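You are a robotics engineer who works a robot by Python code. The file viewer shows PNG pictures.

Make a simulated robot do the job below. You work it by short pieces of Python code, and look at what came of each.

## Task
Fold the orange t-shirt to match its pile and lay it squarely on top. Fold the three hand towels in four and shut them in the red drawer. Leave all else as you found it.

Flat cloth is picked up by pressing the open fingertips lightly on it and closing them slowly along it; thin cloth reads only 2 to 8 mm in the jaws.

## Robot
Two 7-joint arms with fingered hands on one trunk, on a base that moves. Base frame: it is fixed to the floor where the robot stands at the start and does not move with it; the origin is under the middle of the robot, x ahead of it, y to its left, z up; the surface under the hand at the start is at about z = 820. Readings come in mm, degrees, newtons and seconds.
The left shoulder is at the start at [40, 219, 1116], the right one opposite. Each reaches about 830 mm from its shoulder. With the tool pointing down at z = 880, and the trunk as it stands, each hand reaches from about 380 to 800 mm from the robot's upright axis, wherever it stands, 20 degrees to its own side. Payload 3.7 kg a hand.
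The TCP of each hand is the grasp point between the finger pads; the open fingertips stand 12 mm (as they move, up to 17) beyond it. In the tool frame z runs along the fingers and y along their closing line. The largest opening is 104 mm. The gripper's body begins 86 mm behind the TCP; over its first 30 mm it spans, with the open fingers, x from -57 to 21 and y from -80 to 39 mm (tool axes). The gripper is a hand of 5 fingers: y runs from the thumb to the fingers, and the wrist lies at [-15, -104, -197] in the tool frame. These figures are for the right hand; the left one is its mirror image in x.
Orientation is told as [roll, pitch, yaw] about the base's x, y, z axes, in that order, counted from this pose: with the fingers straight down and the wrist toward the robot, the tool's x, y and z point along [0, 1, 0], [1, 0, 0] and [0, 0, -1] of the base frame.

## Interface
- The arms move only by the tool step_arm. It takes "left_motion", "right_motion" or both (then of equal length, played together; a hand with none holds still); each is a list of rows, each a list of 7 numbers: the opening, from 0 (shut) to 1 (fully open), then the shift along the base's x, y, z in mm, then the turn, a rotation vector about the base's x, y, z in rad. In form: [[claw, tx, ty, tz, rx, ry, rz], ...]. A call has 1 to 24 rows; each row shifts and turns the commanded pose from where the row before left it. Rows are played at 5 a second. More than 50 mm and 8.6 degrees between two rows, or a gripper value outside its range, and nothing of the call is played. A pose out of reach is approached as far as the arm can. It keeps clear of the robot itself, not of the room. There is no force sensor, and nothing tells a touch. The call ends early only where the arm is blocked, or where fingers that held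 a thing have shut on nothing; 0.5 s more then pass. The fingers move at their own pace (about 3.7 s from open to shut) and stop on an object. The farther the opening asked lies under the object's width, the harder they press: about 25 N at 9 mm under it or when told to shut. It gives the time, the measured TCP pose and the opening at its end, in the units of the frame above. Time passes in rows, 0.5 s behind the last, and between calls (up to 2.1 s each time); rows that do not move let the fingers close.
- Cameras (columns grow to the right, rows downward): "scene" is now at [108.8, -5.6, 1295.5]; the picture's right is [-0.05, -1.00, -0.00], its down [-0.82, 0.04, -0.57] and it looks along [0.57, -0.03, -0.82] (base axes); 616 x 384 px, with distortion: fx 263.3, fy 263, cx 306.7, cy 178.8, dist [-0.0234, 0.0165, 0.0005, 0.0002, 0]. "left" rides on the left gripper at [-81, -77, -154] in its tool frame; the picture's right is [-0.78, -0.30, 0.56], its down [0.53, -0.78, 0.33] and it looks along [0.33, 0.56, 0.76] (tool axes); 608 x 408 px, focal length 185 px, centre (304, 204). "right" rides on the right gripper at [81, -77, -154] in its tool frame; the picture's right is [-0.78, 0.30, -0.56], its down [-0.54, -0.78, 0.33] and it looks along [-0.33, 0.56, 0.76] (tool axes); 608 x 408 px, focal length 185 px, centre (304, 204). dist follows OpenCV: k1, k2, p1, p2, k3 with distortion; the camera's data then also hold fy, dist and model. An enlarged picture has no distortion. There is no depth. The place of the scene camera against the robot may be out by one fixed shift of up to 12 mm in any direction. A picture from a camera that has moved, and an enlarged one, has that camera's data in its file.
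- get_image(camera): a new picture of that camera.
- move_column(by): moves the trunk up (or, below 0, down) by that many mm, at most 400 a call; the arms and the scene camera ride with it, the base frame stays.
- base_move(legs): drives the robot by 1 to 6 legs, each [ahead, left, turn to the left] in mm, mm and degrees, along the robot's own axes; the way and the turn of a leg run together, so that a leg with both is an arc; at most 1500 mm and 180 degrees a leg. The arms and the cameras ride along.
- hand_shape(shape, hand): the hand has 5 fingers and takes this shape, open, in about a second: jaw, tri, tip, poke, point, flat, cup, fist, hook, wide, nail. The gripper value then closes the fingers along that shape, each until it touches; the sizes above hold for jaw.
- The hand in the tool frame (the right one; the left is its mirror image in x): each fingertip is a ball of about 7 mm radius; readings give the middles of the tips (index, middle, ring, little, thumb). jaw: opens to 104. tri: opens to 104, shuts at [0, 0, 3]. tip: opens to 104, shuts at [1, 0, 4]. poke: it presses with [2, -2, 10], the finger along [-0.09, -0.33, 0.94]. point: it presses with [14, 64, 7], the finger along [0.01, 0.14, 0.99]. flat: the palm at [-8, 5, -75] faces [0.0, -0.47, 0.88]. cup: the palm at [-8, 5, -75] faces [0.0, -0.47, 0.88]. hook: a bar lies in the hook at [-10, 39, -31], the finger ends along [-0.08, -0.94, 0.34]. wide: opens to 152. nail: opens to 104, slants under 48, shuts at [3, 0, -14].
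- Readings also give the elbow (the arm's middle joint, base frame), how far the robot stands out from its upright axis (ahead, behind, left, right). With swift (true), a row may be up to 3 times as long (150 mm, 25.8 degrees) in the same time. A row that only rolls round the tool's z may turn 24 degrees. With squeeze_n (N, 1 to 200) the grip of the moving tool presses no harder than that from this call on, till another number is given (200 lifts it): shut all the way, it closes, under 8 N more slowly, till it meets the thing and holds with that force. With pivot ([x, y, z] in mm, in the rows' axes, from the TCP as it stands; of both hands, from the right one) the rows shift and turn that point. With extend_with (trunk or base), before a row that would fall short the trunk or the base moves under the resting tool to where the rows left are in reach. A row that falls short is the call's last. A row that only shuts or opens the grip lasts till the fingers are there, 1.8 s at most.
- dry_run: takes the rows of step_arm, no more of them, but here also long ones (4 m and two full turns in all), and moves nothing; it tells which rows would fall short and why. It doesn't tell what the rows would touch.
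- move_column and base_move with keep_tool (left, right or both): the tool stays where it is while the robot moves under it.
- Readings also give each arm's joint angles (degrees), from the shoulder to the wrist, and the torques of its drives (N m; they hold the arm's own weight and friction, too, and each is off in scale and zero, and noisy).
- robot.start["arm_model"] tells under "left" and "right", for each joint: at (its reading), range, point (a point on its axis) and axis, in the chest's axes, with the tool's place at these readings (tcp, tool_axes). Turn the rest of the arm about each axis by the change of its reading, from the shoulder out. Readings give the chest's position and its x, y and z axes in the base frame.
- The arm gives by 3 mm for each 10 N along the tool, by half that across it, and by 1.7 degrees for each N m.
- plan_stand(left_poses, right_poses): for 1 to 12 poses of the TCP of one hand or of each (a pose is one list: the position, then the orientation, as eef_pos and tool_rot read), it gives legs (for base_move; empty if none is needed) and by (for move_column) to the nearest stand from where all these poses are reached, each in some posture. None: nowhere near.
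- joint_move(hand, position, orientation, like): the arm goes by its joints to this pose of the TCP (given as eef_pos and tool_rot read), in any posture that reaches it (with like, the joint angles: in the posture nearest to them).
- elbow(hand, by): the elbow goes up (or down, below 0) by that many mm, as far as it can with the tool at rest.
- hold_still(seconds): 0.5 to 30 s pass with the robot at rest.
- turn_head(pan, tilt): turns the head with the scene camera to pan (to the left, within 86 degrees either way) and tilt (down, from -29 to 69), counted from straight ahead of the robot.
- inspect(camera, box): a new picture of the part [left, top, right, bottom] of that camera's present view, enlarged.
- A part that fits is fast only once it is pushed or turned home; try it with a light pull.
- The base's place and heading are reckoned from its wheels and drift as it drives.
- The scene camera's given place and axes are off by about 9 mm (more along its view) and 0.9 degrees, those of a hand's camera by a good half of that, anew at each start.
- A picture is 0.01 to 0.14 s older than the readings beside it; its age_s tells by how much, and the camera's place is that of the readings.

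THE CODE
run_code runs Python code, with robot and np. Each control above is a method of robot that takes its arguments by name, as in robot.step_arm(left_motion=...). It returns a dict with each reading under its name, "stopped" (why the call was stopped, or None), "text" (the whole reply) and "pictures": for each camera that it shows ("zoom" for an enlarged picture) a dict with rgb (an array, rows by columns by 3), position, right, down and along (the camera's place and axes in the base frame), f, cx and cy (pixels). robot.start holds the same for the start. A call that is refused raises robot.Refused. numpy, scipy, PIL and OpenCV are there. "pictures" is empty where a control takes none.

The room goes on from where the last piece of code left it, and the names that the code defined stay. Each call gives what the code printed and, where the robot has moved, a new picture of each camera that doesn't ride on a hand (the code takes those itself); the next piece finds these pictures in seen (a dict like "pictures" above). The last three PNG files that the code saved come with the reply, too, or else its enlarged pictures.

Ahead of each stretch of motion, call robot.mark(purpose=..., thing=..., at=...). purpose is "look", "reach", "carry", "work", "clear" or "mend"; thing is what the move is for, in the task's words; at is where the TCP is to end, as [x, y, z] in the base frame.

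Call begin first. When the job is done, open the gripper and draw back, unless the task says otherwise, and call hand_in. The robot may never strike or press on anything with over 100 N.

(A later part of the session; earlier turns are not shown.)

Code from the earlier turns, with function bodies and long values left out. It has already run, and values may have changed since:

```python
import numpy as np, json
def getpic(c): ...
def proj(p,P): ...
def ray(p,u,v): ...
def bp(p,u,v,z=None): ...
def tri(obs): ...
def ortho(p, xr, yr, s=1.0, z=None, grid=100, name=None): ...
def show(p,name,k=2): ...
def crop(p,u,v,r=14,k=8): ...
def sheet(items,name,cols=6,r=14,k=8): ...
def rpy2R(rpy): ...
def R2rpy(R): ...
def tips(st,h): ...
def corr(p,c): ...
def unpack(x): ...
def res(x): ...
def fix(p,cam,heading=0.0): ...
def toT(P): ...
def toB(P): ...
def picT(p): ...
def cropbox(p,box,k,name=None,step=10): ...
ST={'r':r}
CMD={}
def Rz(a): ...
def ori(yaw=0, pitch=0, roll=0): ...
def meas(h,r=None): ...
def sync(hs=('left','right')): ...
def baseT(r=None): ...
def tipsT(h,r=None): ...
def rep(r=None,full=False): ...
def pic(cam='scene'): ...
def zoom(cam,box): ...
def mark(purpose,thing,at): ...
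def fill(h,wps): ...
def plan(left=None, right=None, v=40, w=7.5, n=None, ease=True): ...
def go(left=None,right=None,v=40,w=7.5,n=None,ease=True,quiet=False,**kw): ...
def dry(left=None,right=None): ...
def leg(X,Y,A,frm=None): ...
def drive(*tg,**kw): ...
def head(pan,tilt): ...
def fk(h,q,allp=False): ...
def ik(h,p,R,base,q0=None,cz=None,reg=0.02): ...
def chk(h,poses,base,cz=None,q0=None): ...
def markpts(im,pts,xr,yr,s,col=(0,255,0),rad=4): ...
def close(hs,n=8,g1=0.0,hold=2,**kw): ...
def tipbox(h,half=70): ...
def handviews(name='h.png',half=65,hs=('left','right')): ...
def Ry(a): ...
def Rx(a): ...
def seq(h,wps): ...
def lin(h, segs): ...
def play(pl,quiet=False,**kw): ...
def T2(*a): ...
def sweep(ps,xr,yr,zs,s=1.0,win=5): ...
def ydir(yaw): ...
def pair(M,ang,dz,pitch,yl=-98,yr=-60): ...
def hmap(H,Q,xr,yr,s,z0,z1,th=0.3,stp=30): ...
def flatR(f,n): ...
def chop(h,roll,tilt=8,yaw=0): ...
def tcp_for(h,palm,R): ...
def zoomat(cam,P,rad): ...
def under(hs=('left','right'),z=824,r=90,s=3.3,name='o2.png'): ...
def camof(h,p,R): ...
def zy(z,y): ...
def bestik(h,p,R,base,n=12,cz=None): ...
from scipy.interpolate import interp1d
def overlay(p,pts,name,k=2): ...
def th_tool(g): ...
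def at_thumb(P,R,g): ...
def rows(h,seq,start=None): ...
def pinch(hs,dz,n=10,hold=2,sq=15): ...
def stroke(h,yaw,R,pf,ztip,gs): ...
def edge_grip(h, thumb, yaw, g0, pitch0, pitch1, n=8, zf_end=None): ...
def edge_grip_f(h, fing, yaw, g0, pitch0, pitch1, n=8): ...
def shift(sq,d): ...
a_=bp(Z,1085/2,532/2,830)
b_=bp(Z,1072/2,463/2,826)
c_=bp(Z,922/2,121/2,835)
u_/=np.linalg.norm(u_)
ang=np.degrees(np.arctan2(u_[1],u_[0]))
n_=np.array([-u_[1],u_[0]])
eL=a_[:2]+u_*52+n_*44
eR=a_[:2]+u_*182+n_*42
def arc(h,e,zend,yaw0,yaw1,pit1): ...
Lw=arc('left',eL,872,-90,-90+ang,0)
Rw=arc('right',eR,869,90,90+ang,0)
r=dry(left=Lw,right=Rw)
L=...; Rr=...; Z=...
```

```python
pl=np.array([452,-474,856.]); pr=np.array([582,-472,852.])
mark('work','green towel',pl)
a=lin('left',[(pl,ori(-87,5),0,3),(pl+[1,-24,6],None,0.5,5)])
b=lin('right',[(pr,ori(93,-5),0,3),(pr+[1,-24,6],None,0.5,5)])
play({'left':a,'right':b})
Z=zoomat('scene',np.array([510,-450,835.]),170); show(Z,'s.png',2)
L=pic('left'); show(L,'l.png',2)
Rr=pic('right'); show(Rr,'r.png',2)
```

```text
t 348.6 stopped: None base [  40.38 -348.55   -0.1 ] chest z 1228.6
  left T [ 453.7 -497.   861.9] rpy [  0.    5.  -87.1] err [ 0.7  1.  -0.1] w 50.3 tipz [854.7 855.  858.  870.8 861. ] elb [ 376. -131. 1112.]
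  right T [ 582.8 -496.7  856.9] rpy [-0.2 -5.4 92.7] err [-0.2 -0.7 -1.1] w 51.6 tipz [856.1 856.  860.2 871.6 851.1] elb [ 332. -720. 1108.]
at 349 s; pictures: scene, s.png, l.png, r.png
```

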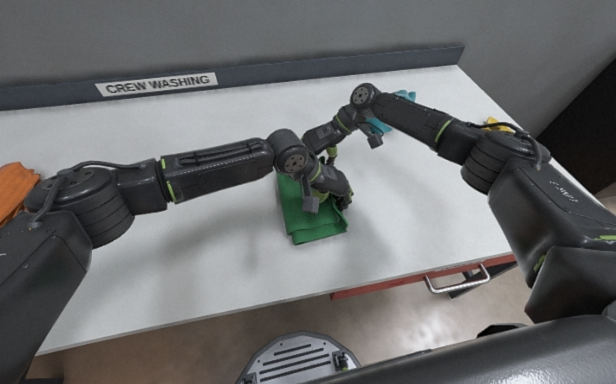

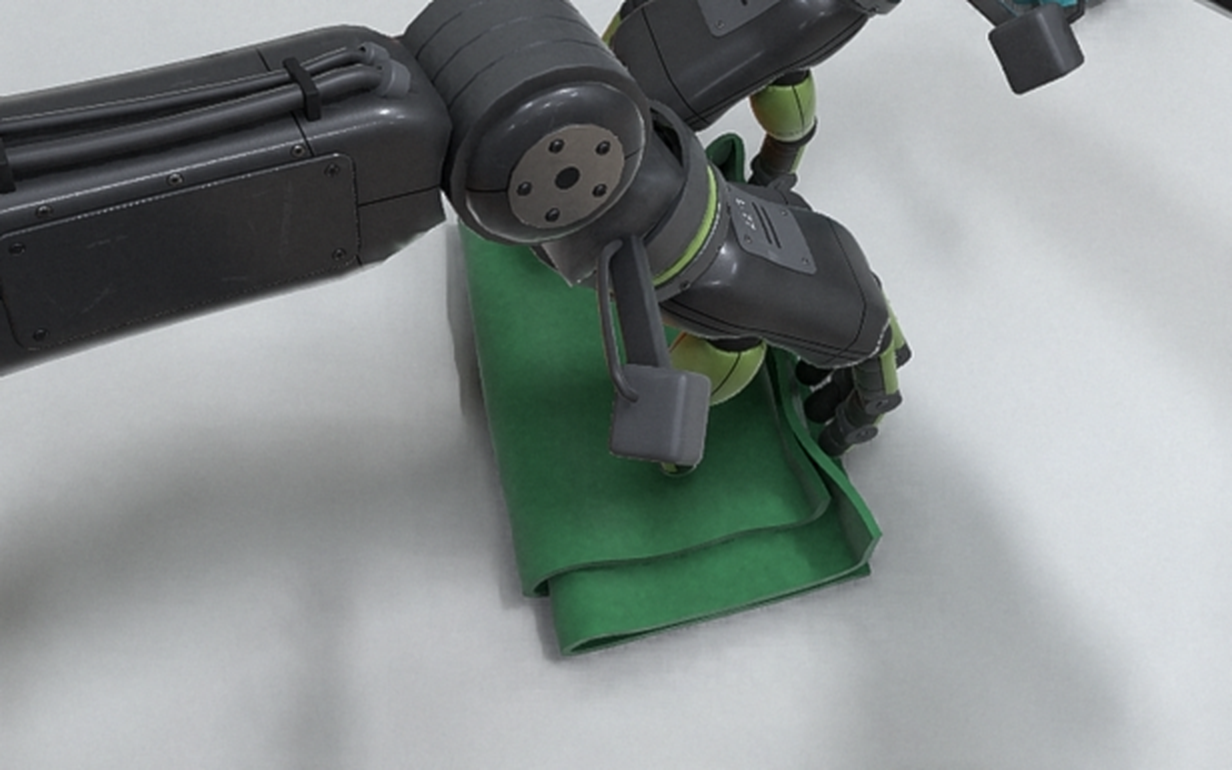

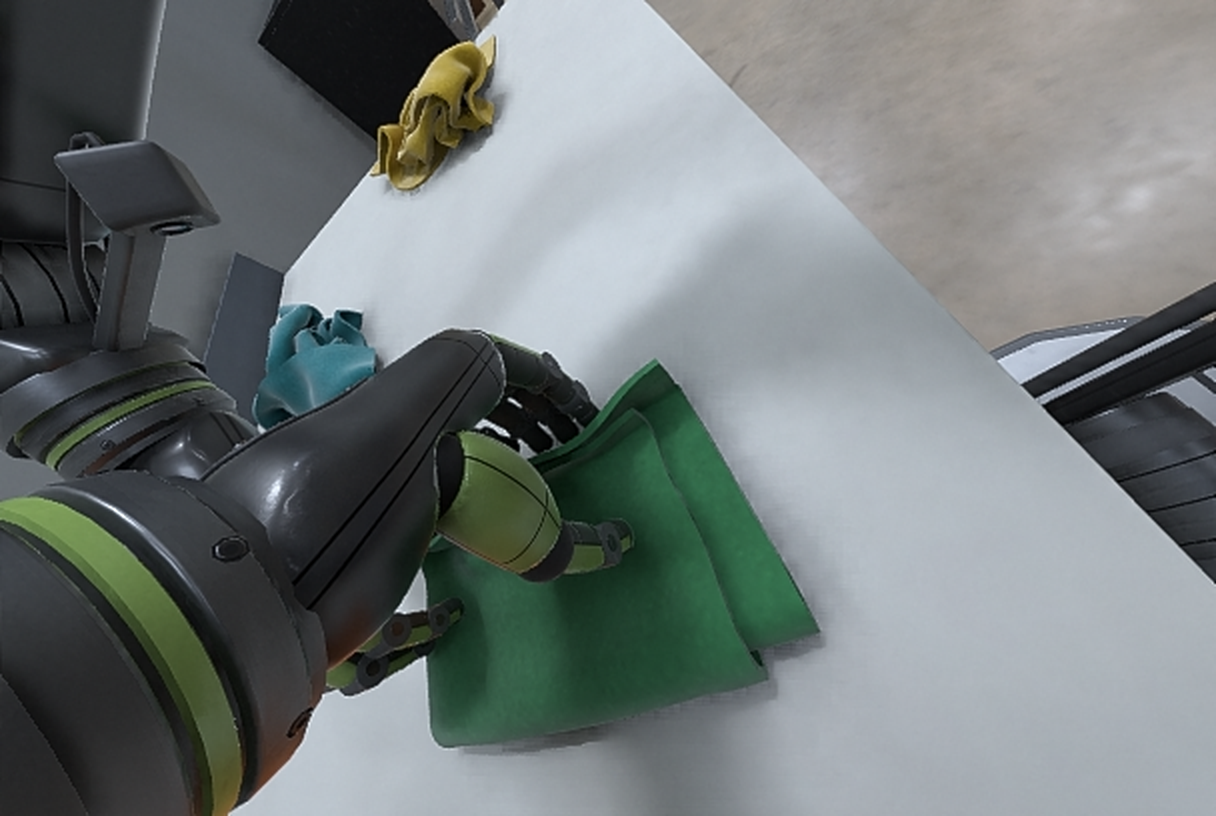

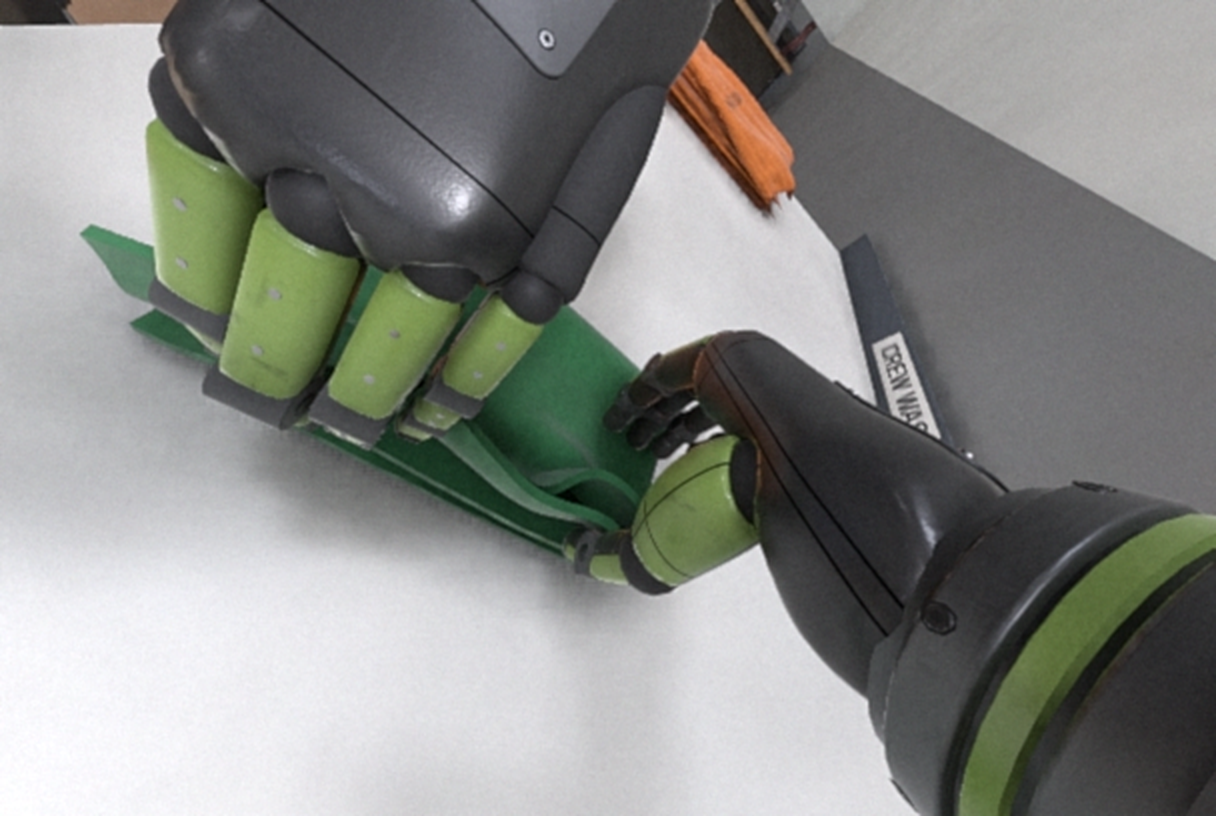

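```python
mark('clear','green towel',(455,-545,905))
go(left=[((454,-535,860),ori(-87,2),0.6),((455,-562,862),ori(-87,0),0.6),((455,-555,905),None,0.6)],right=[((583,-535,856),ori(93,-2),0.6),((584,-560,857),ori(93,0),0.6),((600,-590,905),None,0.6)],v=22)
Z=zoomat('scene',np.array([510,-460,835.]),170); show(Z,'s.png',2)
L=pic('left'); show(L,'l.png',2)
Rr=pic('right'); show(Rr,'r.png',2)
```

```text
t 350.9 stopped: None base [  40.41 -348.45   -0.1 ] chest z 1227.5
  left T [ 455.7 -554.1  905.1] rpy [  0.3   0.2 -87.1] err [0.7 0.9 0.1] w 62.2 tipz [901.3 900.6 905.6 917.  902.7] elb [ 379. -167. 1125.]
  right T [ 600.1 -591.1  903.4] rpy [-0.1 -0.2 92.8] err [ 0.1 -1.1 -1.6] w 61.3 tipz [900.3 899.9 903.9 914.7 899.8] elb [ 330. -745. 1143.]
at 351 s; pictures: scene, s.png, l.png, r.png
```

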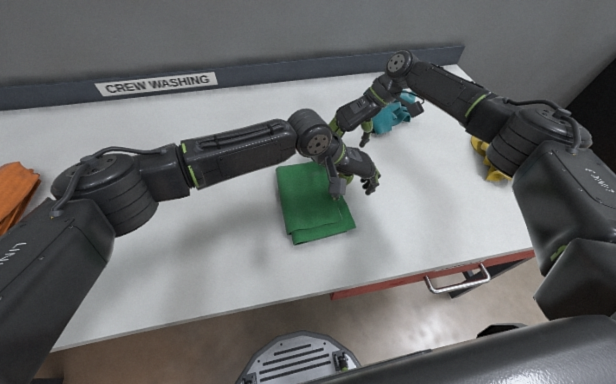

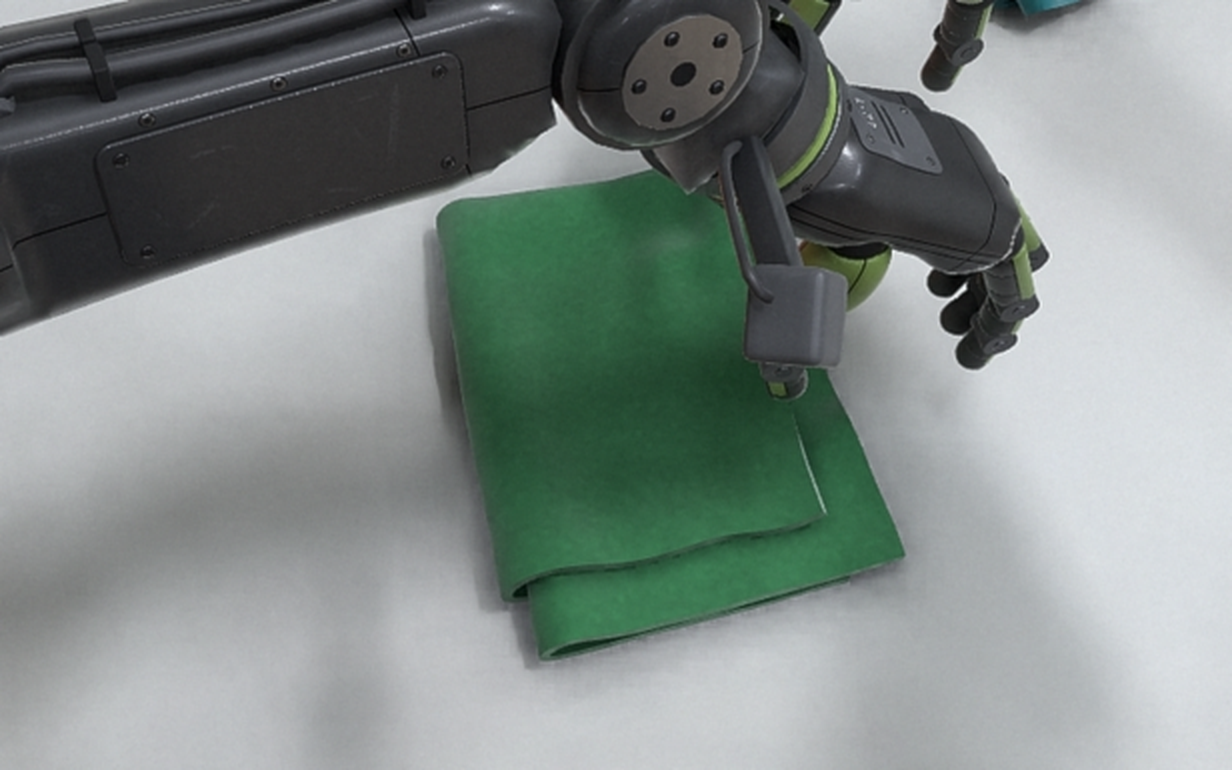

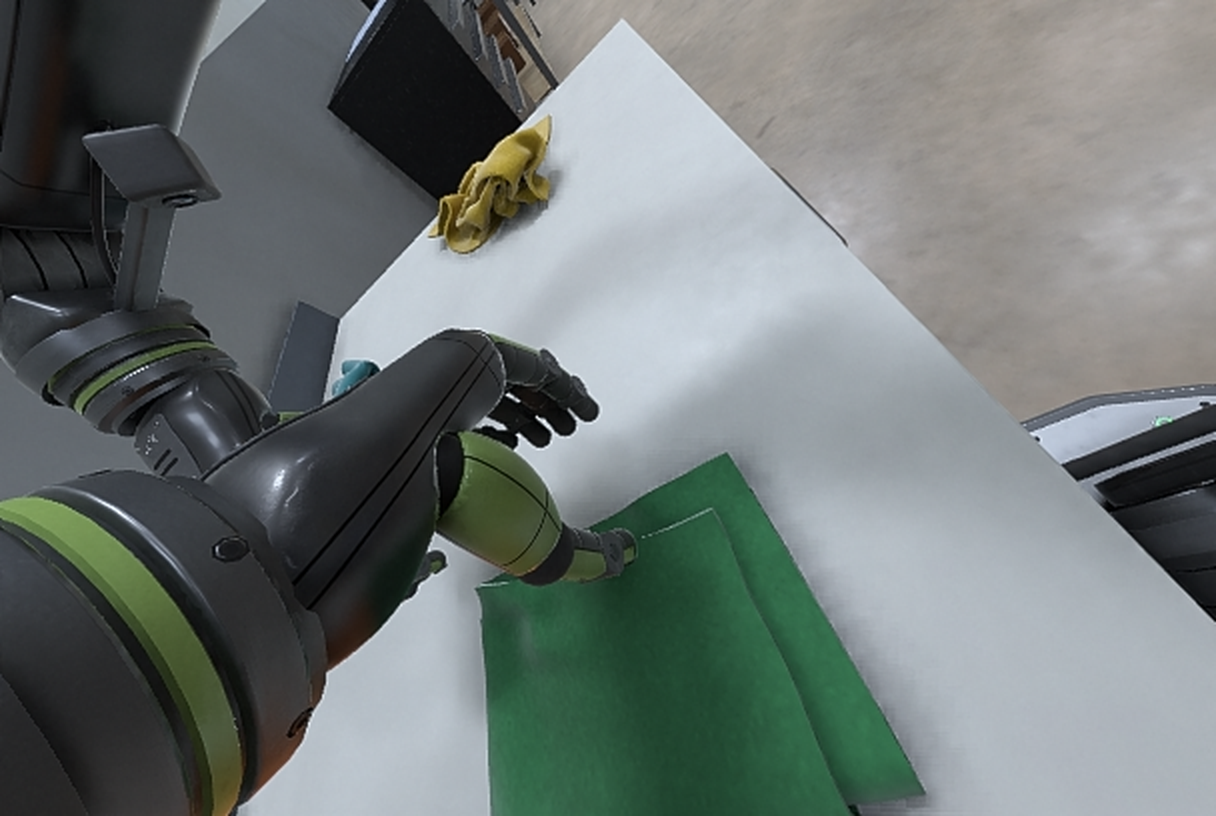

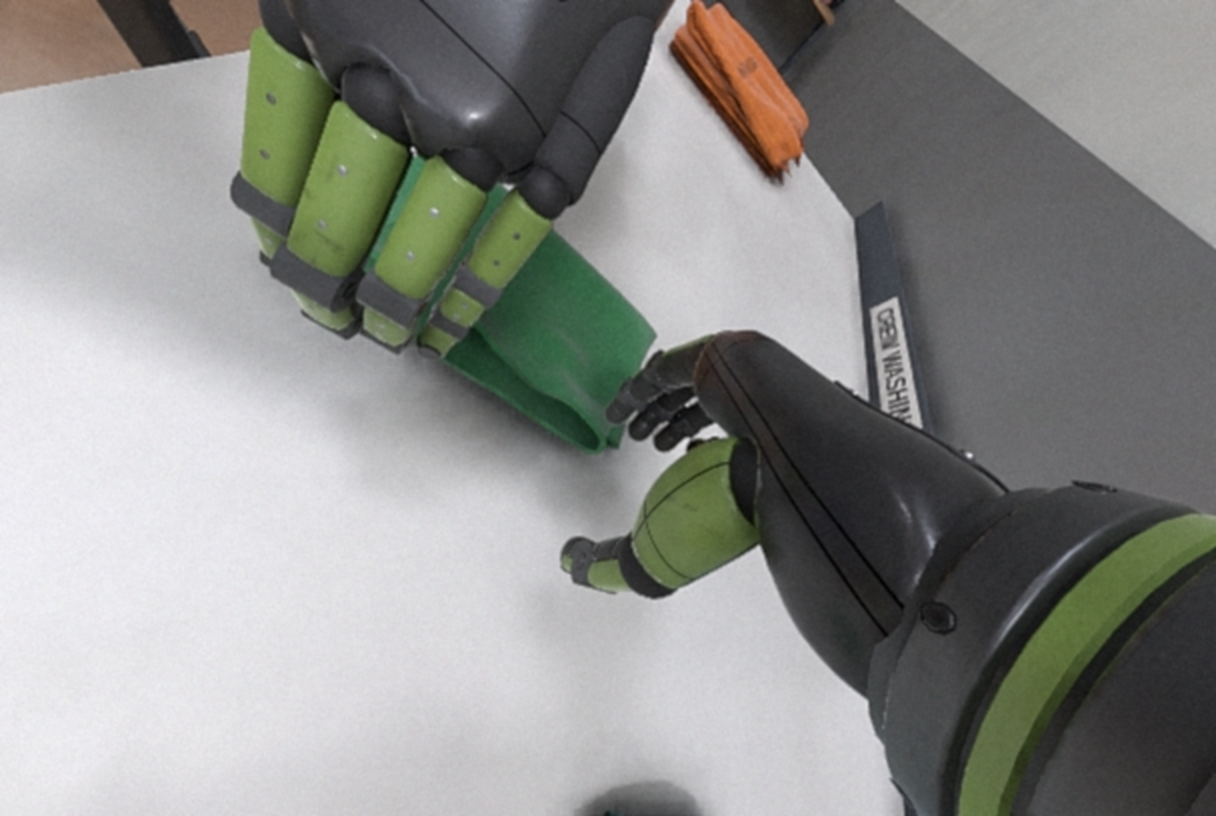

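```python
for nm,u,v,z in (('outer near-left',503,598,830),('inner near-left',540,660,828),('near-right',904,553,832),('top near-right',826,513,845),('far-left',437,210,845)): print(nm,bp(Z,u/2,v/2,z).round(0))
print(bp(L,476/2,589/2,845).round(0))
Lw=[((520,-465,880),ori(-87,0),0.85),((520,-465,848),ori(-87,0),0.85),((475,-485,848),ori(-44,0),0.85),((425,-505,848),ori(0,0),0.85),((430,-480,920),ori(-10,0),0.85)]
Rw=[((600,-720,950),ori(60,0),0.6)]*5
r=dry(left=Lw,right=Rw)
Rw2=[((520,-470,880),ori(3,0),1),((520,-470,846),ori(3,0),1),((470,-495,846),ori(46,0),1),((415,-520,846),ori(90,0),1)]
r=dry(left=[((430,-200,950),ori(-60,0),0.6)]*4,right=Rw2)
```

```text
outer near-left [ 423. -392.  830.]
inner near-left [ 394. -402.  828.]
near-right [ 407. -559.  832.]
top near-right [ 425. -529.  845.]
far-left [ 621. -395.  845.]
[ 626. -549.  845.]
every row is in reach
left fingertips at the last pose, as now bent (base frame): [[589.0, -336.0, 916.0], [587.0, -319.0, 916.0], [585.0, -302.0, 920.0], [585.0, -288.0, 932.0], [511.0, -339.0, 917.0]]
right fingertips at the last pose, as now bent (base frame): [[785.0, -478.0, 945.0], [802.0, -482.0, 945.0], [817.0, -486.0, 949.0], [832.0, -489.0, 960.0], [773.0, -555.0, 946.0]]
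every row is in reach
left fingertips at the last pose, as now bent (base frame): [[493.0, -96.0, 946.0], [504.0, -84.0, 946.0], [516.0, -72.0, 950.0], [527.0, -63.0, 962.0], [441.0, -39.0, 947.0]]
right fingertips at the last pose, as now bent (base frame): [[531.0, -344.0, 841.0], [547.0, -339.0, 841.0], [562.0, -334.0, 845.0], [577.0, -330.0, 856.0], [559.0, -416.0, 842.0]]
at 351 s; pictures: scene
```

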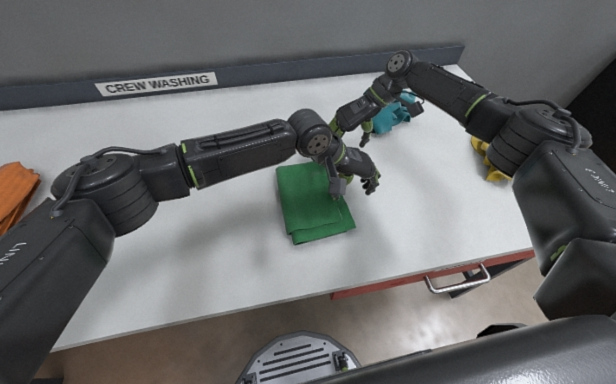

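```python
mark('carry','green towel',(520,-466,848))
go(left=[((505,-480,895),ori(-88,0),0.8),((518,-466,865),ori(-88,0),0.8),((518,-466,847),None,0.8)],right=[((610,-680,950),ori(70,-4),0.6),((620,-740,990),ori(45,-8),0.6),((620,-760,1000),ori(35,-10),0.6)],v=30)
L=pic('left'); show(L,'l.png',2)
Rr=zoomat('right',np.array([830,-810,840.]),170); show(Rr,'r.png',2)
```

```text
t 353.4 stopped: None base [  40.38 -348.55   -0.1 ] chest z 1229.0
  left T [ 518.3 -465.5  847.8] rpy [  0.2   0.3 -88.2] err [0.3 0.5 0.8] w 83.3 tipz [842.6 843.7 847.5 862.6 845. ] elb [ 369. -116. 1097.]
  right T [ 619.8 -760.3  998.4] rpy [ -0.2 -10.1  35. ] err [-0.2 -0.3 -1.6] w 61.3 tipz [1001.9 1001.5 1005.5 1016.1  987.9] elb [ 218. -850. 1188.]
at 353 s; pictures: scene, l.png, r.png
```

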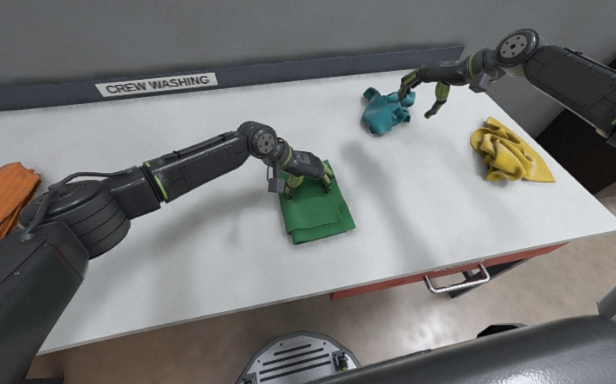

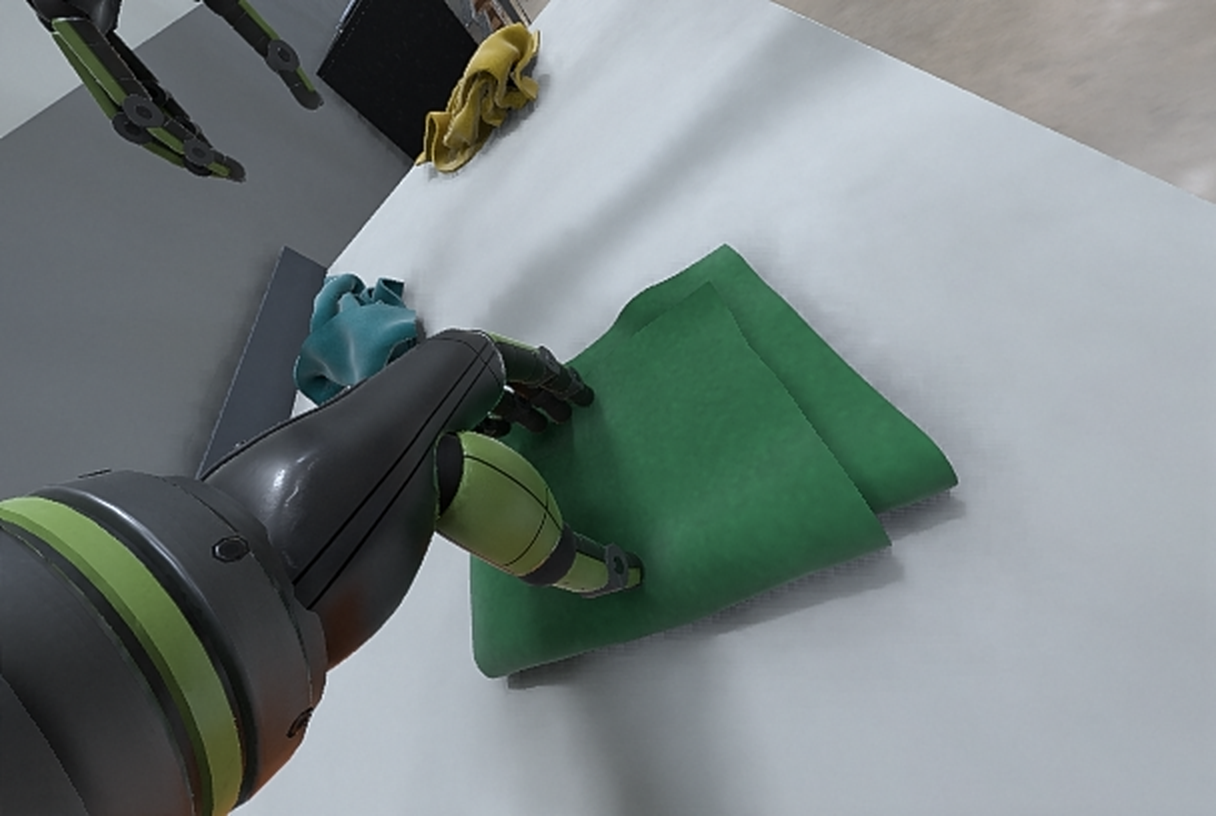

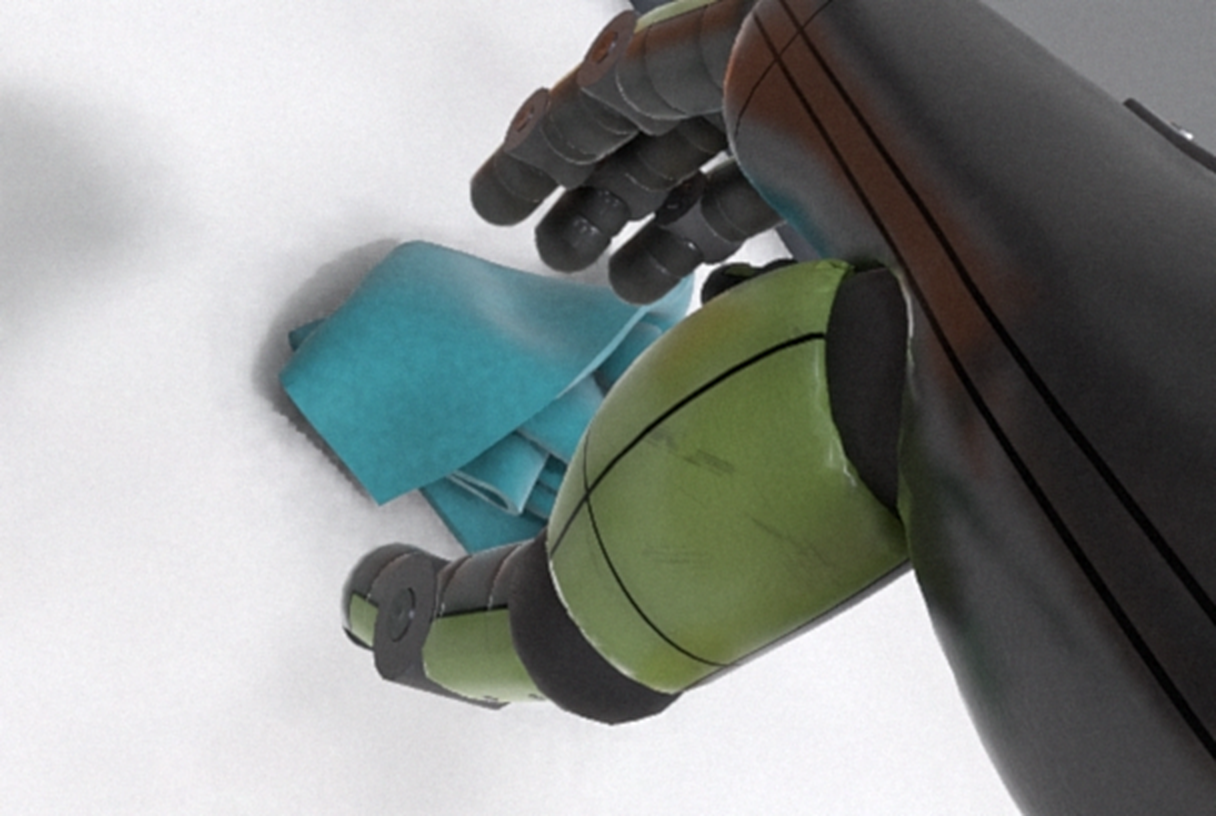

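```python
Lw=[((516,-466,845.5),ori(-86,0),0.8),((468,-485,845.5),ori(-43,0),0.8),((418,-503,845.5),ori(2,0),0.8)]
r=dry(left=Lw)
if r['text'].startswith('every row'):
    mark('carry','green towel',Lw[-1][0])
    go(left=Lw,v=20,w=7)
    mark('clear','green towel',(480,-400,960))
    go(left=[((420,-500,880),None,None),((480,-400,960),ori(-30,-8),0.6)],v=35)
    Z=zoomat('scene',np.array([420,-500,835.]),170); show(Z,'s.png',2)
    o=ortho(Z,(280,560),(-680,-330),s=2.5,z=838,grid=50,name='o.png')
```

```text
every row is in reach
left fingertips at the last pose, as now bent (base frame): [[594.0, -350.0, 841.0], [587.0, -334.0, 841.0], [583.0, -317.0, 845.0], [579.0, -304.0, 860.0], [499.0, -375.0, 842.0]]
t 356.7 stopped: None base [  40.38 -348.55   -0.1 ] chest z 1227.5
  left T [ 419.1 -502.   847.8] rpy [-0.  -0.2  1.8] err [1.1 1.  2.3] w 81.1 tipz [845.4 843.6 847.9 862.9 844.5] elb [ 313. -194. 1021.]
  right T [ 619.5 -760.1  998.6] rpy [ -0.2 -10.1  35.1] err [-0.5 -0.1 -1.4] w 61.3 tipz [1002.1 1001.7 1005.7 1016.3  988.1] elb [ 219. -851. 1187.]
t 358.7 stopped: None base [  40.38 -348.55   -0.1 ] chest z 1228.2
  left T [ 480.1 -399.   960. ] rpy [  0.3  -7.7 -30.1] err [0.1 1.  0. ] w 64.0 tipz [961.3 960.9 965.6 977.8 952.5] elb [ 359.  -28. 1112.]
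  right T [ 619.3 -760.7  998.4] rpy [ -0.1 -10.1  35. ] err [-0.7 -0.7 -1.6] w 61.3 tipz [1001.9 1001.5 1005.4 1016.   987.9] elb [ 219. -850. 1188.]
at 359 s; pictures: scene, s.png, o.png
```

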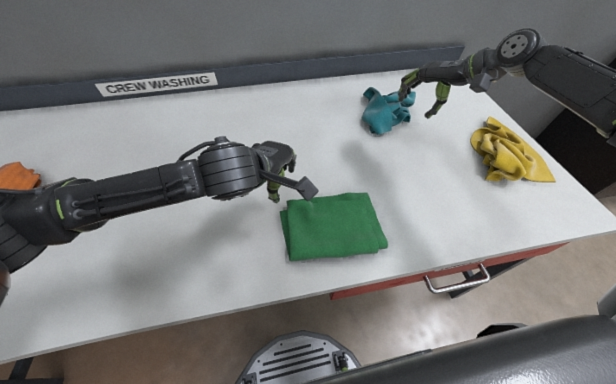

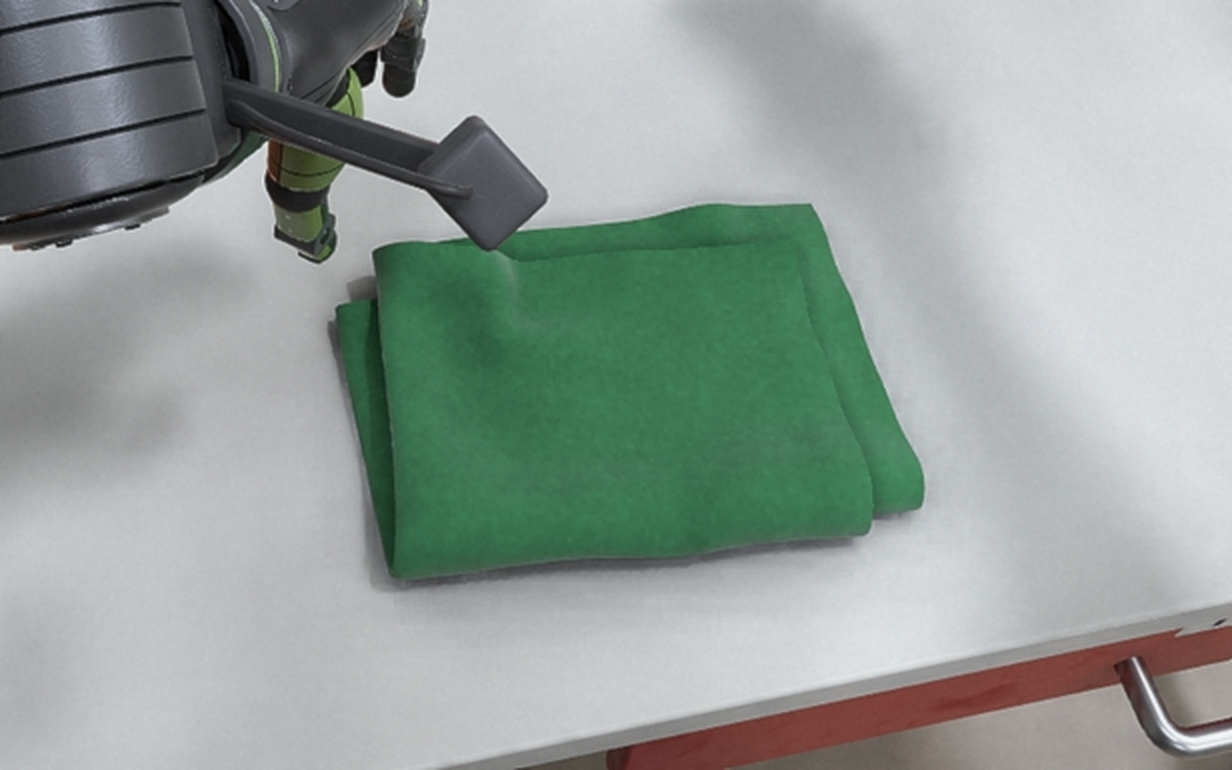

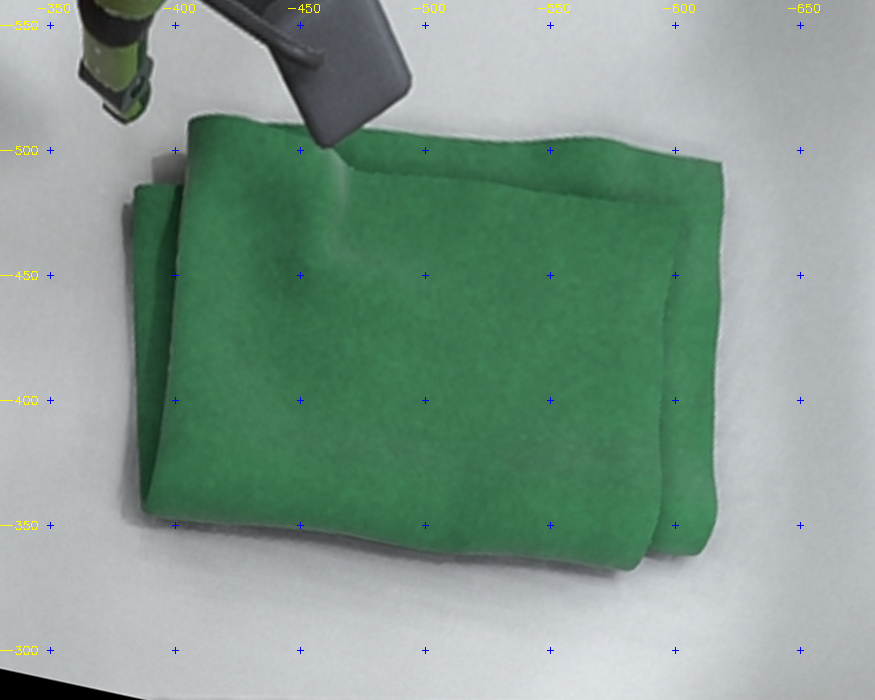

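```python
Z=zoomat('scene',np.array([830,-810,840.]),130); show(Z,'s.png',2)
L=zoomat('left',np.array([830,-810,840.]),150); show(L,'l.png',2)
Y=zoomat('scene',np.array([570,-1070,840.]),150); show(Y,'y.png',2)
```

```text
at 359 s; pictures: s.png, l.png, y.png
```

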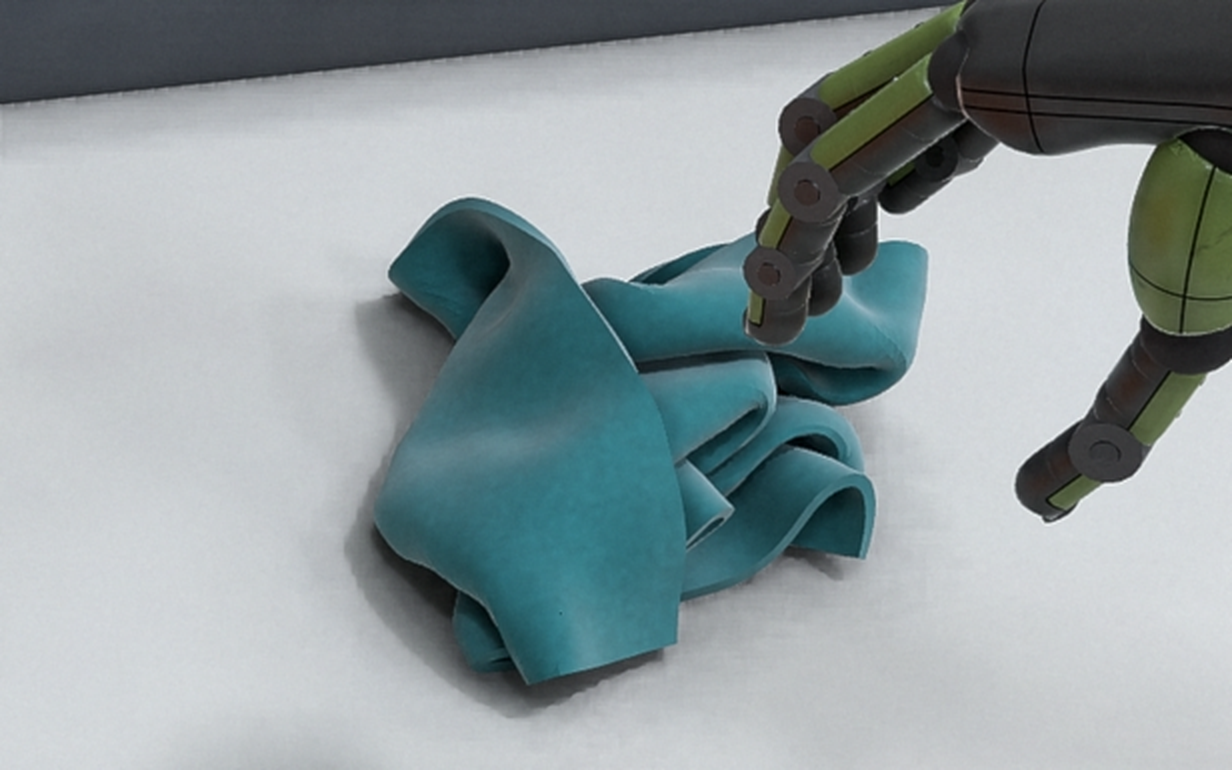

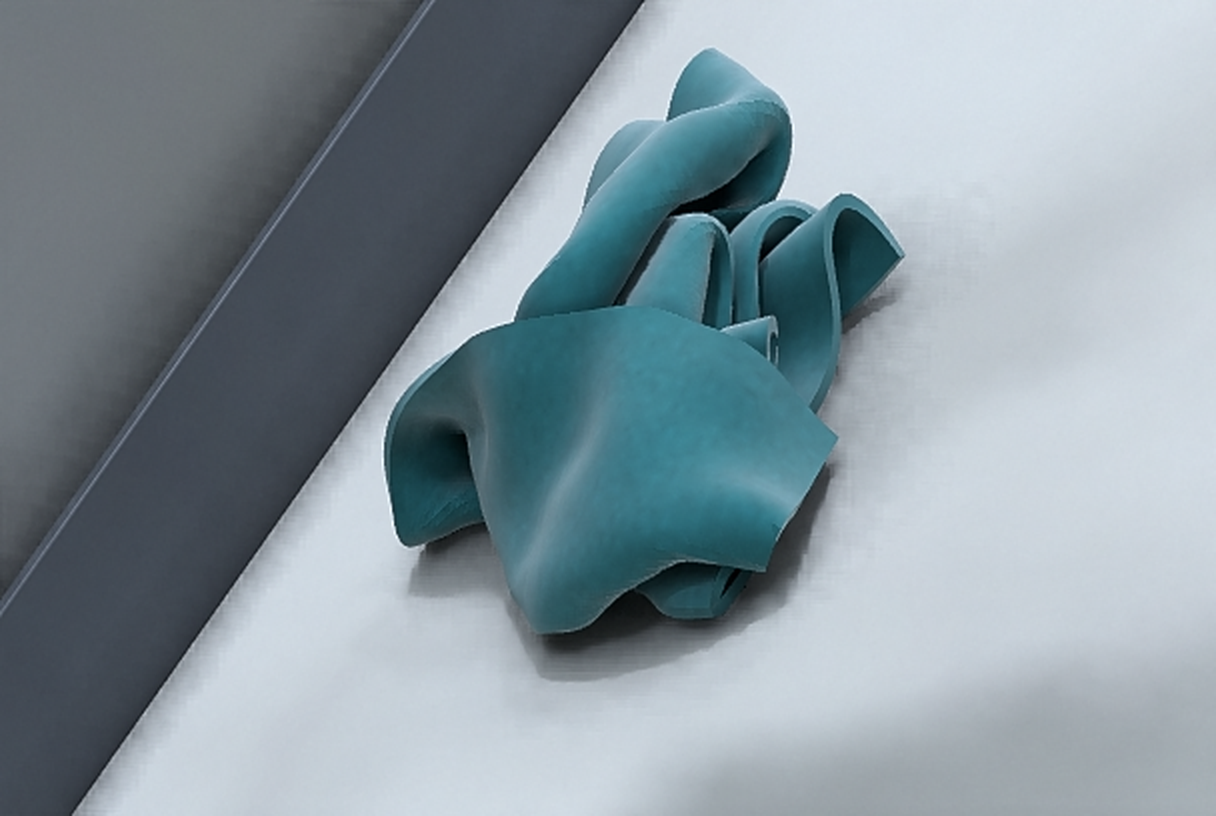

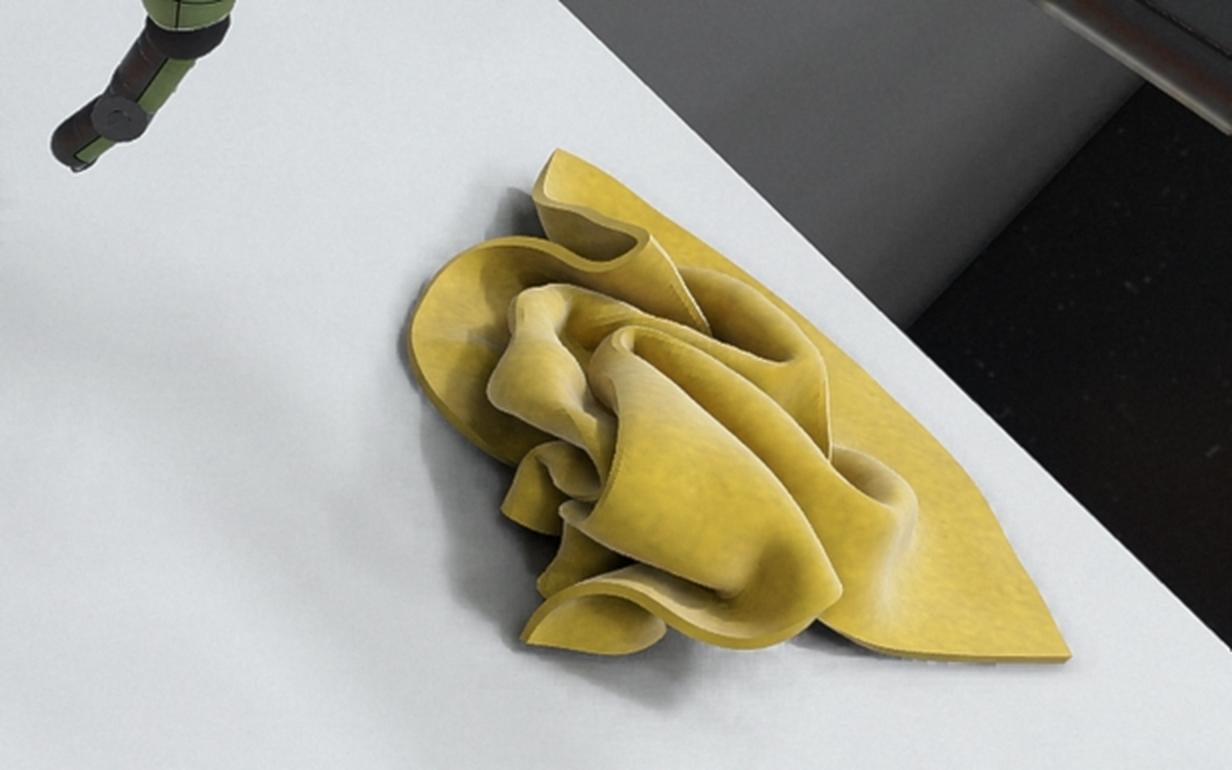

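```python
print('P',T2((Z,677,642),(L,837,437)))
print('P-edge fold',T2((Z,528,685),(L,766,571)))
print('Q',T2((Z,864,558),(L,905,255)))
print('Q arch',T2((Z,858,476),(L,846,196)))
print('far tip',T2((Z,390,275),(L,412,545)))
print('left tip',T2((Z,378,520),(L,540,630)))
print('loop',T2((Z,732,513),(L,775,318)))
print('low loop',T2((Z,480,670),(L,718,614)))
print('right tip',T2((Z,922,245),(L,712,48)))
def edge3d(pa,ea,pb,eb):
    eb=np.array(eb,float)/2; d=interp1d(range(len(eb)),eb,axis=0)(np.linspace(0,len(eb)-1,200))
    for u,v in np.array(ea,float)/2:
        best=min((tri([(pa,u,v),(pb,a,b)]) for a,b in d),key=lambda t:np.sum(t[1])); print('  ',np.round(best[0]),np.round(best[1][0],1))
print('P long edge'); edge3d(Z,[(683,570),(683,500),(665,420),(620,340),(570,270),(500,205)],L,[(837,437),(790,380),(740,335),(680,312),(620,306),(520,320),(470,340),(400,405),(386,450)])
print('Q edge'); edge3d(Z,[(800,520),(760,570),(700,595)],L,[(846,196),(828,240),(834,300),(836,370),(815,412)])
print(bp(Z,520/2,715/2,820).round(0))
```

```text
P (array([ 711., -782.,  835.]), array([0.9, 0.9]))
P-edge fold (array([ 699., -726.,  839.]), array([0.7, 0.7]))
Q (array([ 735., -857.,  837.]), array([0.5, 0.5]))
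Q arch (array([ 744., -851.,  863.]), array([0.6, 0.6]))
far tip (array([ 914., -761.,  835.]), array([1.9, 1.9]))
left tip (array([ 779., -704.,  843.]), array([0.8, 0.8]))
loop (array([ 740., -806.,  860.]), array([1., 1.]))
low loop (array([ 715., -717.,  832.]), array([0.9, 0.9]))
right tip (array([ 817., -899.,  893.]), array([0.3, 0.3]))
P long edge
   [ 723. -784.  854.] 0.0
   [ 735. -784.  872.] 0.0
   [ 760. -786.  883.] 0.1
   [ 789. -780.  893.] 0.1
   [ 822. -776.  897.] 0.1
   [ 882. -778.  883.] 0.2
Q edge
   [ 750. -840.  843.] 0.0
   [ 753. -834.  820.] 0.8
   [ 633. -728.  930.] 0.0
[ 703. -730.  820.]
at 359 s; pictures: none, as the robot has not moved
```

```python
S=pic('scene'); print('cabinet floor',bp(S,1075/2,275/2,0).round(0),bp(S,1190/2,385/2,0).round(0))
print(ST['r']['stands out'])
for base in ((100,-760,0),(100,-800,0)):
    print(base)
    for h,p,R in (('left',(725,-765,845),ori(-5,-30)),('right',(760,-850,850),ori(25,-30)),('right',(760,-850,850),ori(70,-10))):
        b=bestik(h,np.array(p,float),R,base,n=4); print(h,p,round(b[1],1),round(b[2]),b[3].round(0))
```

```text
cabinet floor [ 1235. -2480.     0.] [  703. -2456.     0.]
[650.0, 290.0, 380.0, 570.0]
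(100, -760, 0)
left (725, -765, 845) 0.0 36 [ 55.  13. -88.  73. -14. -56.  93.]
right (760, -850, 850) 0.0 31 [ 29.   8. -20.  69.  35. -29. -19.]
right (760, -850, 850) 5.9 6 [ 70.   4. -80.   8. 129. -59. -88.]
(100, -800, 0)
left (725, -765, 845) 0.0 42 [ 54.  19. -86.  77. -14. -54.  92.]
right (760, -850, 850) 0.0 25 [ 29.   2. -18.  68.  27. -29. -18.]
right (760, -850, 850) 6.5 6 [ 70.   0. -82.   8. 130. -56. -86.]
at 359 s; pictures: none, as the robot has not moved
```

```python
mark('reach','teal towel',(690,-760,870))
drive((95,-790,0))
head(0,50)
R=ori(-8,-28)
p1=at_thumb((675,-762,850),R,0.45)
go(left=[((600,-760,920),ori(-15,-20),0.45),(p1,R,0.45)],right=[((650,-1080,970),ori(30,-14),0.5),((660,-1010,950),ori(28,-20),0.45)],v=35)
Z=zoomat('scene',np.array([790,-810,840.]),140); show(Z,'s.png',2)
L=zoomat('left',np.array([740,-780,845.]),80); show(L,'l.png',2)
Rr=zoomat('right',np.array([760,-810,840.]),110); show(Rr,'r.png',2)
```

```text
t 362.2 stopped: None base [  98.76 -791.11    0.  ] chest z 1228.4
  left T [ 536.4 -842.8  959.8] rpy [  0.4  -7.6 -30.1] err [0. 0. 0.] w 64.1 tipz [961.1 960.7 965.4 977.6 952.4] elb [ 415. -471. 1112.]
  right T [  674.9 -1204.3   998.3] rpy [ -0.1 -10.1  35. ] err [0. 0. 0.] w 61.3 tipz [1001.8 1001.4 1005.3 1015.9  987.8] elb [  274. -1293.  1188.]
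t 365.4 stopped: None base [  98.73 -791.21    0.  ] chest z 1228.1
  left T [ 700.8 -765.3  867.4] rpy [  0.  -28.   -8.2] err [-0.   0.3 -0.4] w 46.8 tipz [877.9 878.4 882.7 893.6 850.6] elb [ 380. -470. 1050.]
  right T [  659.9 -1009.5   950.7] rpy [ -0.2 -19.9  28.1] err [-0.1  0.5  0.7] w 47.0 tipz [957.1 957.  961.6 975.  937.7] elb [  290. -1277.  1151.]
at 365 s; pictures: scene, s.png, l.png, r.png
```

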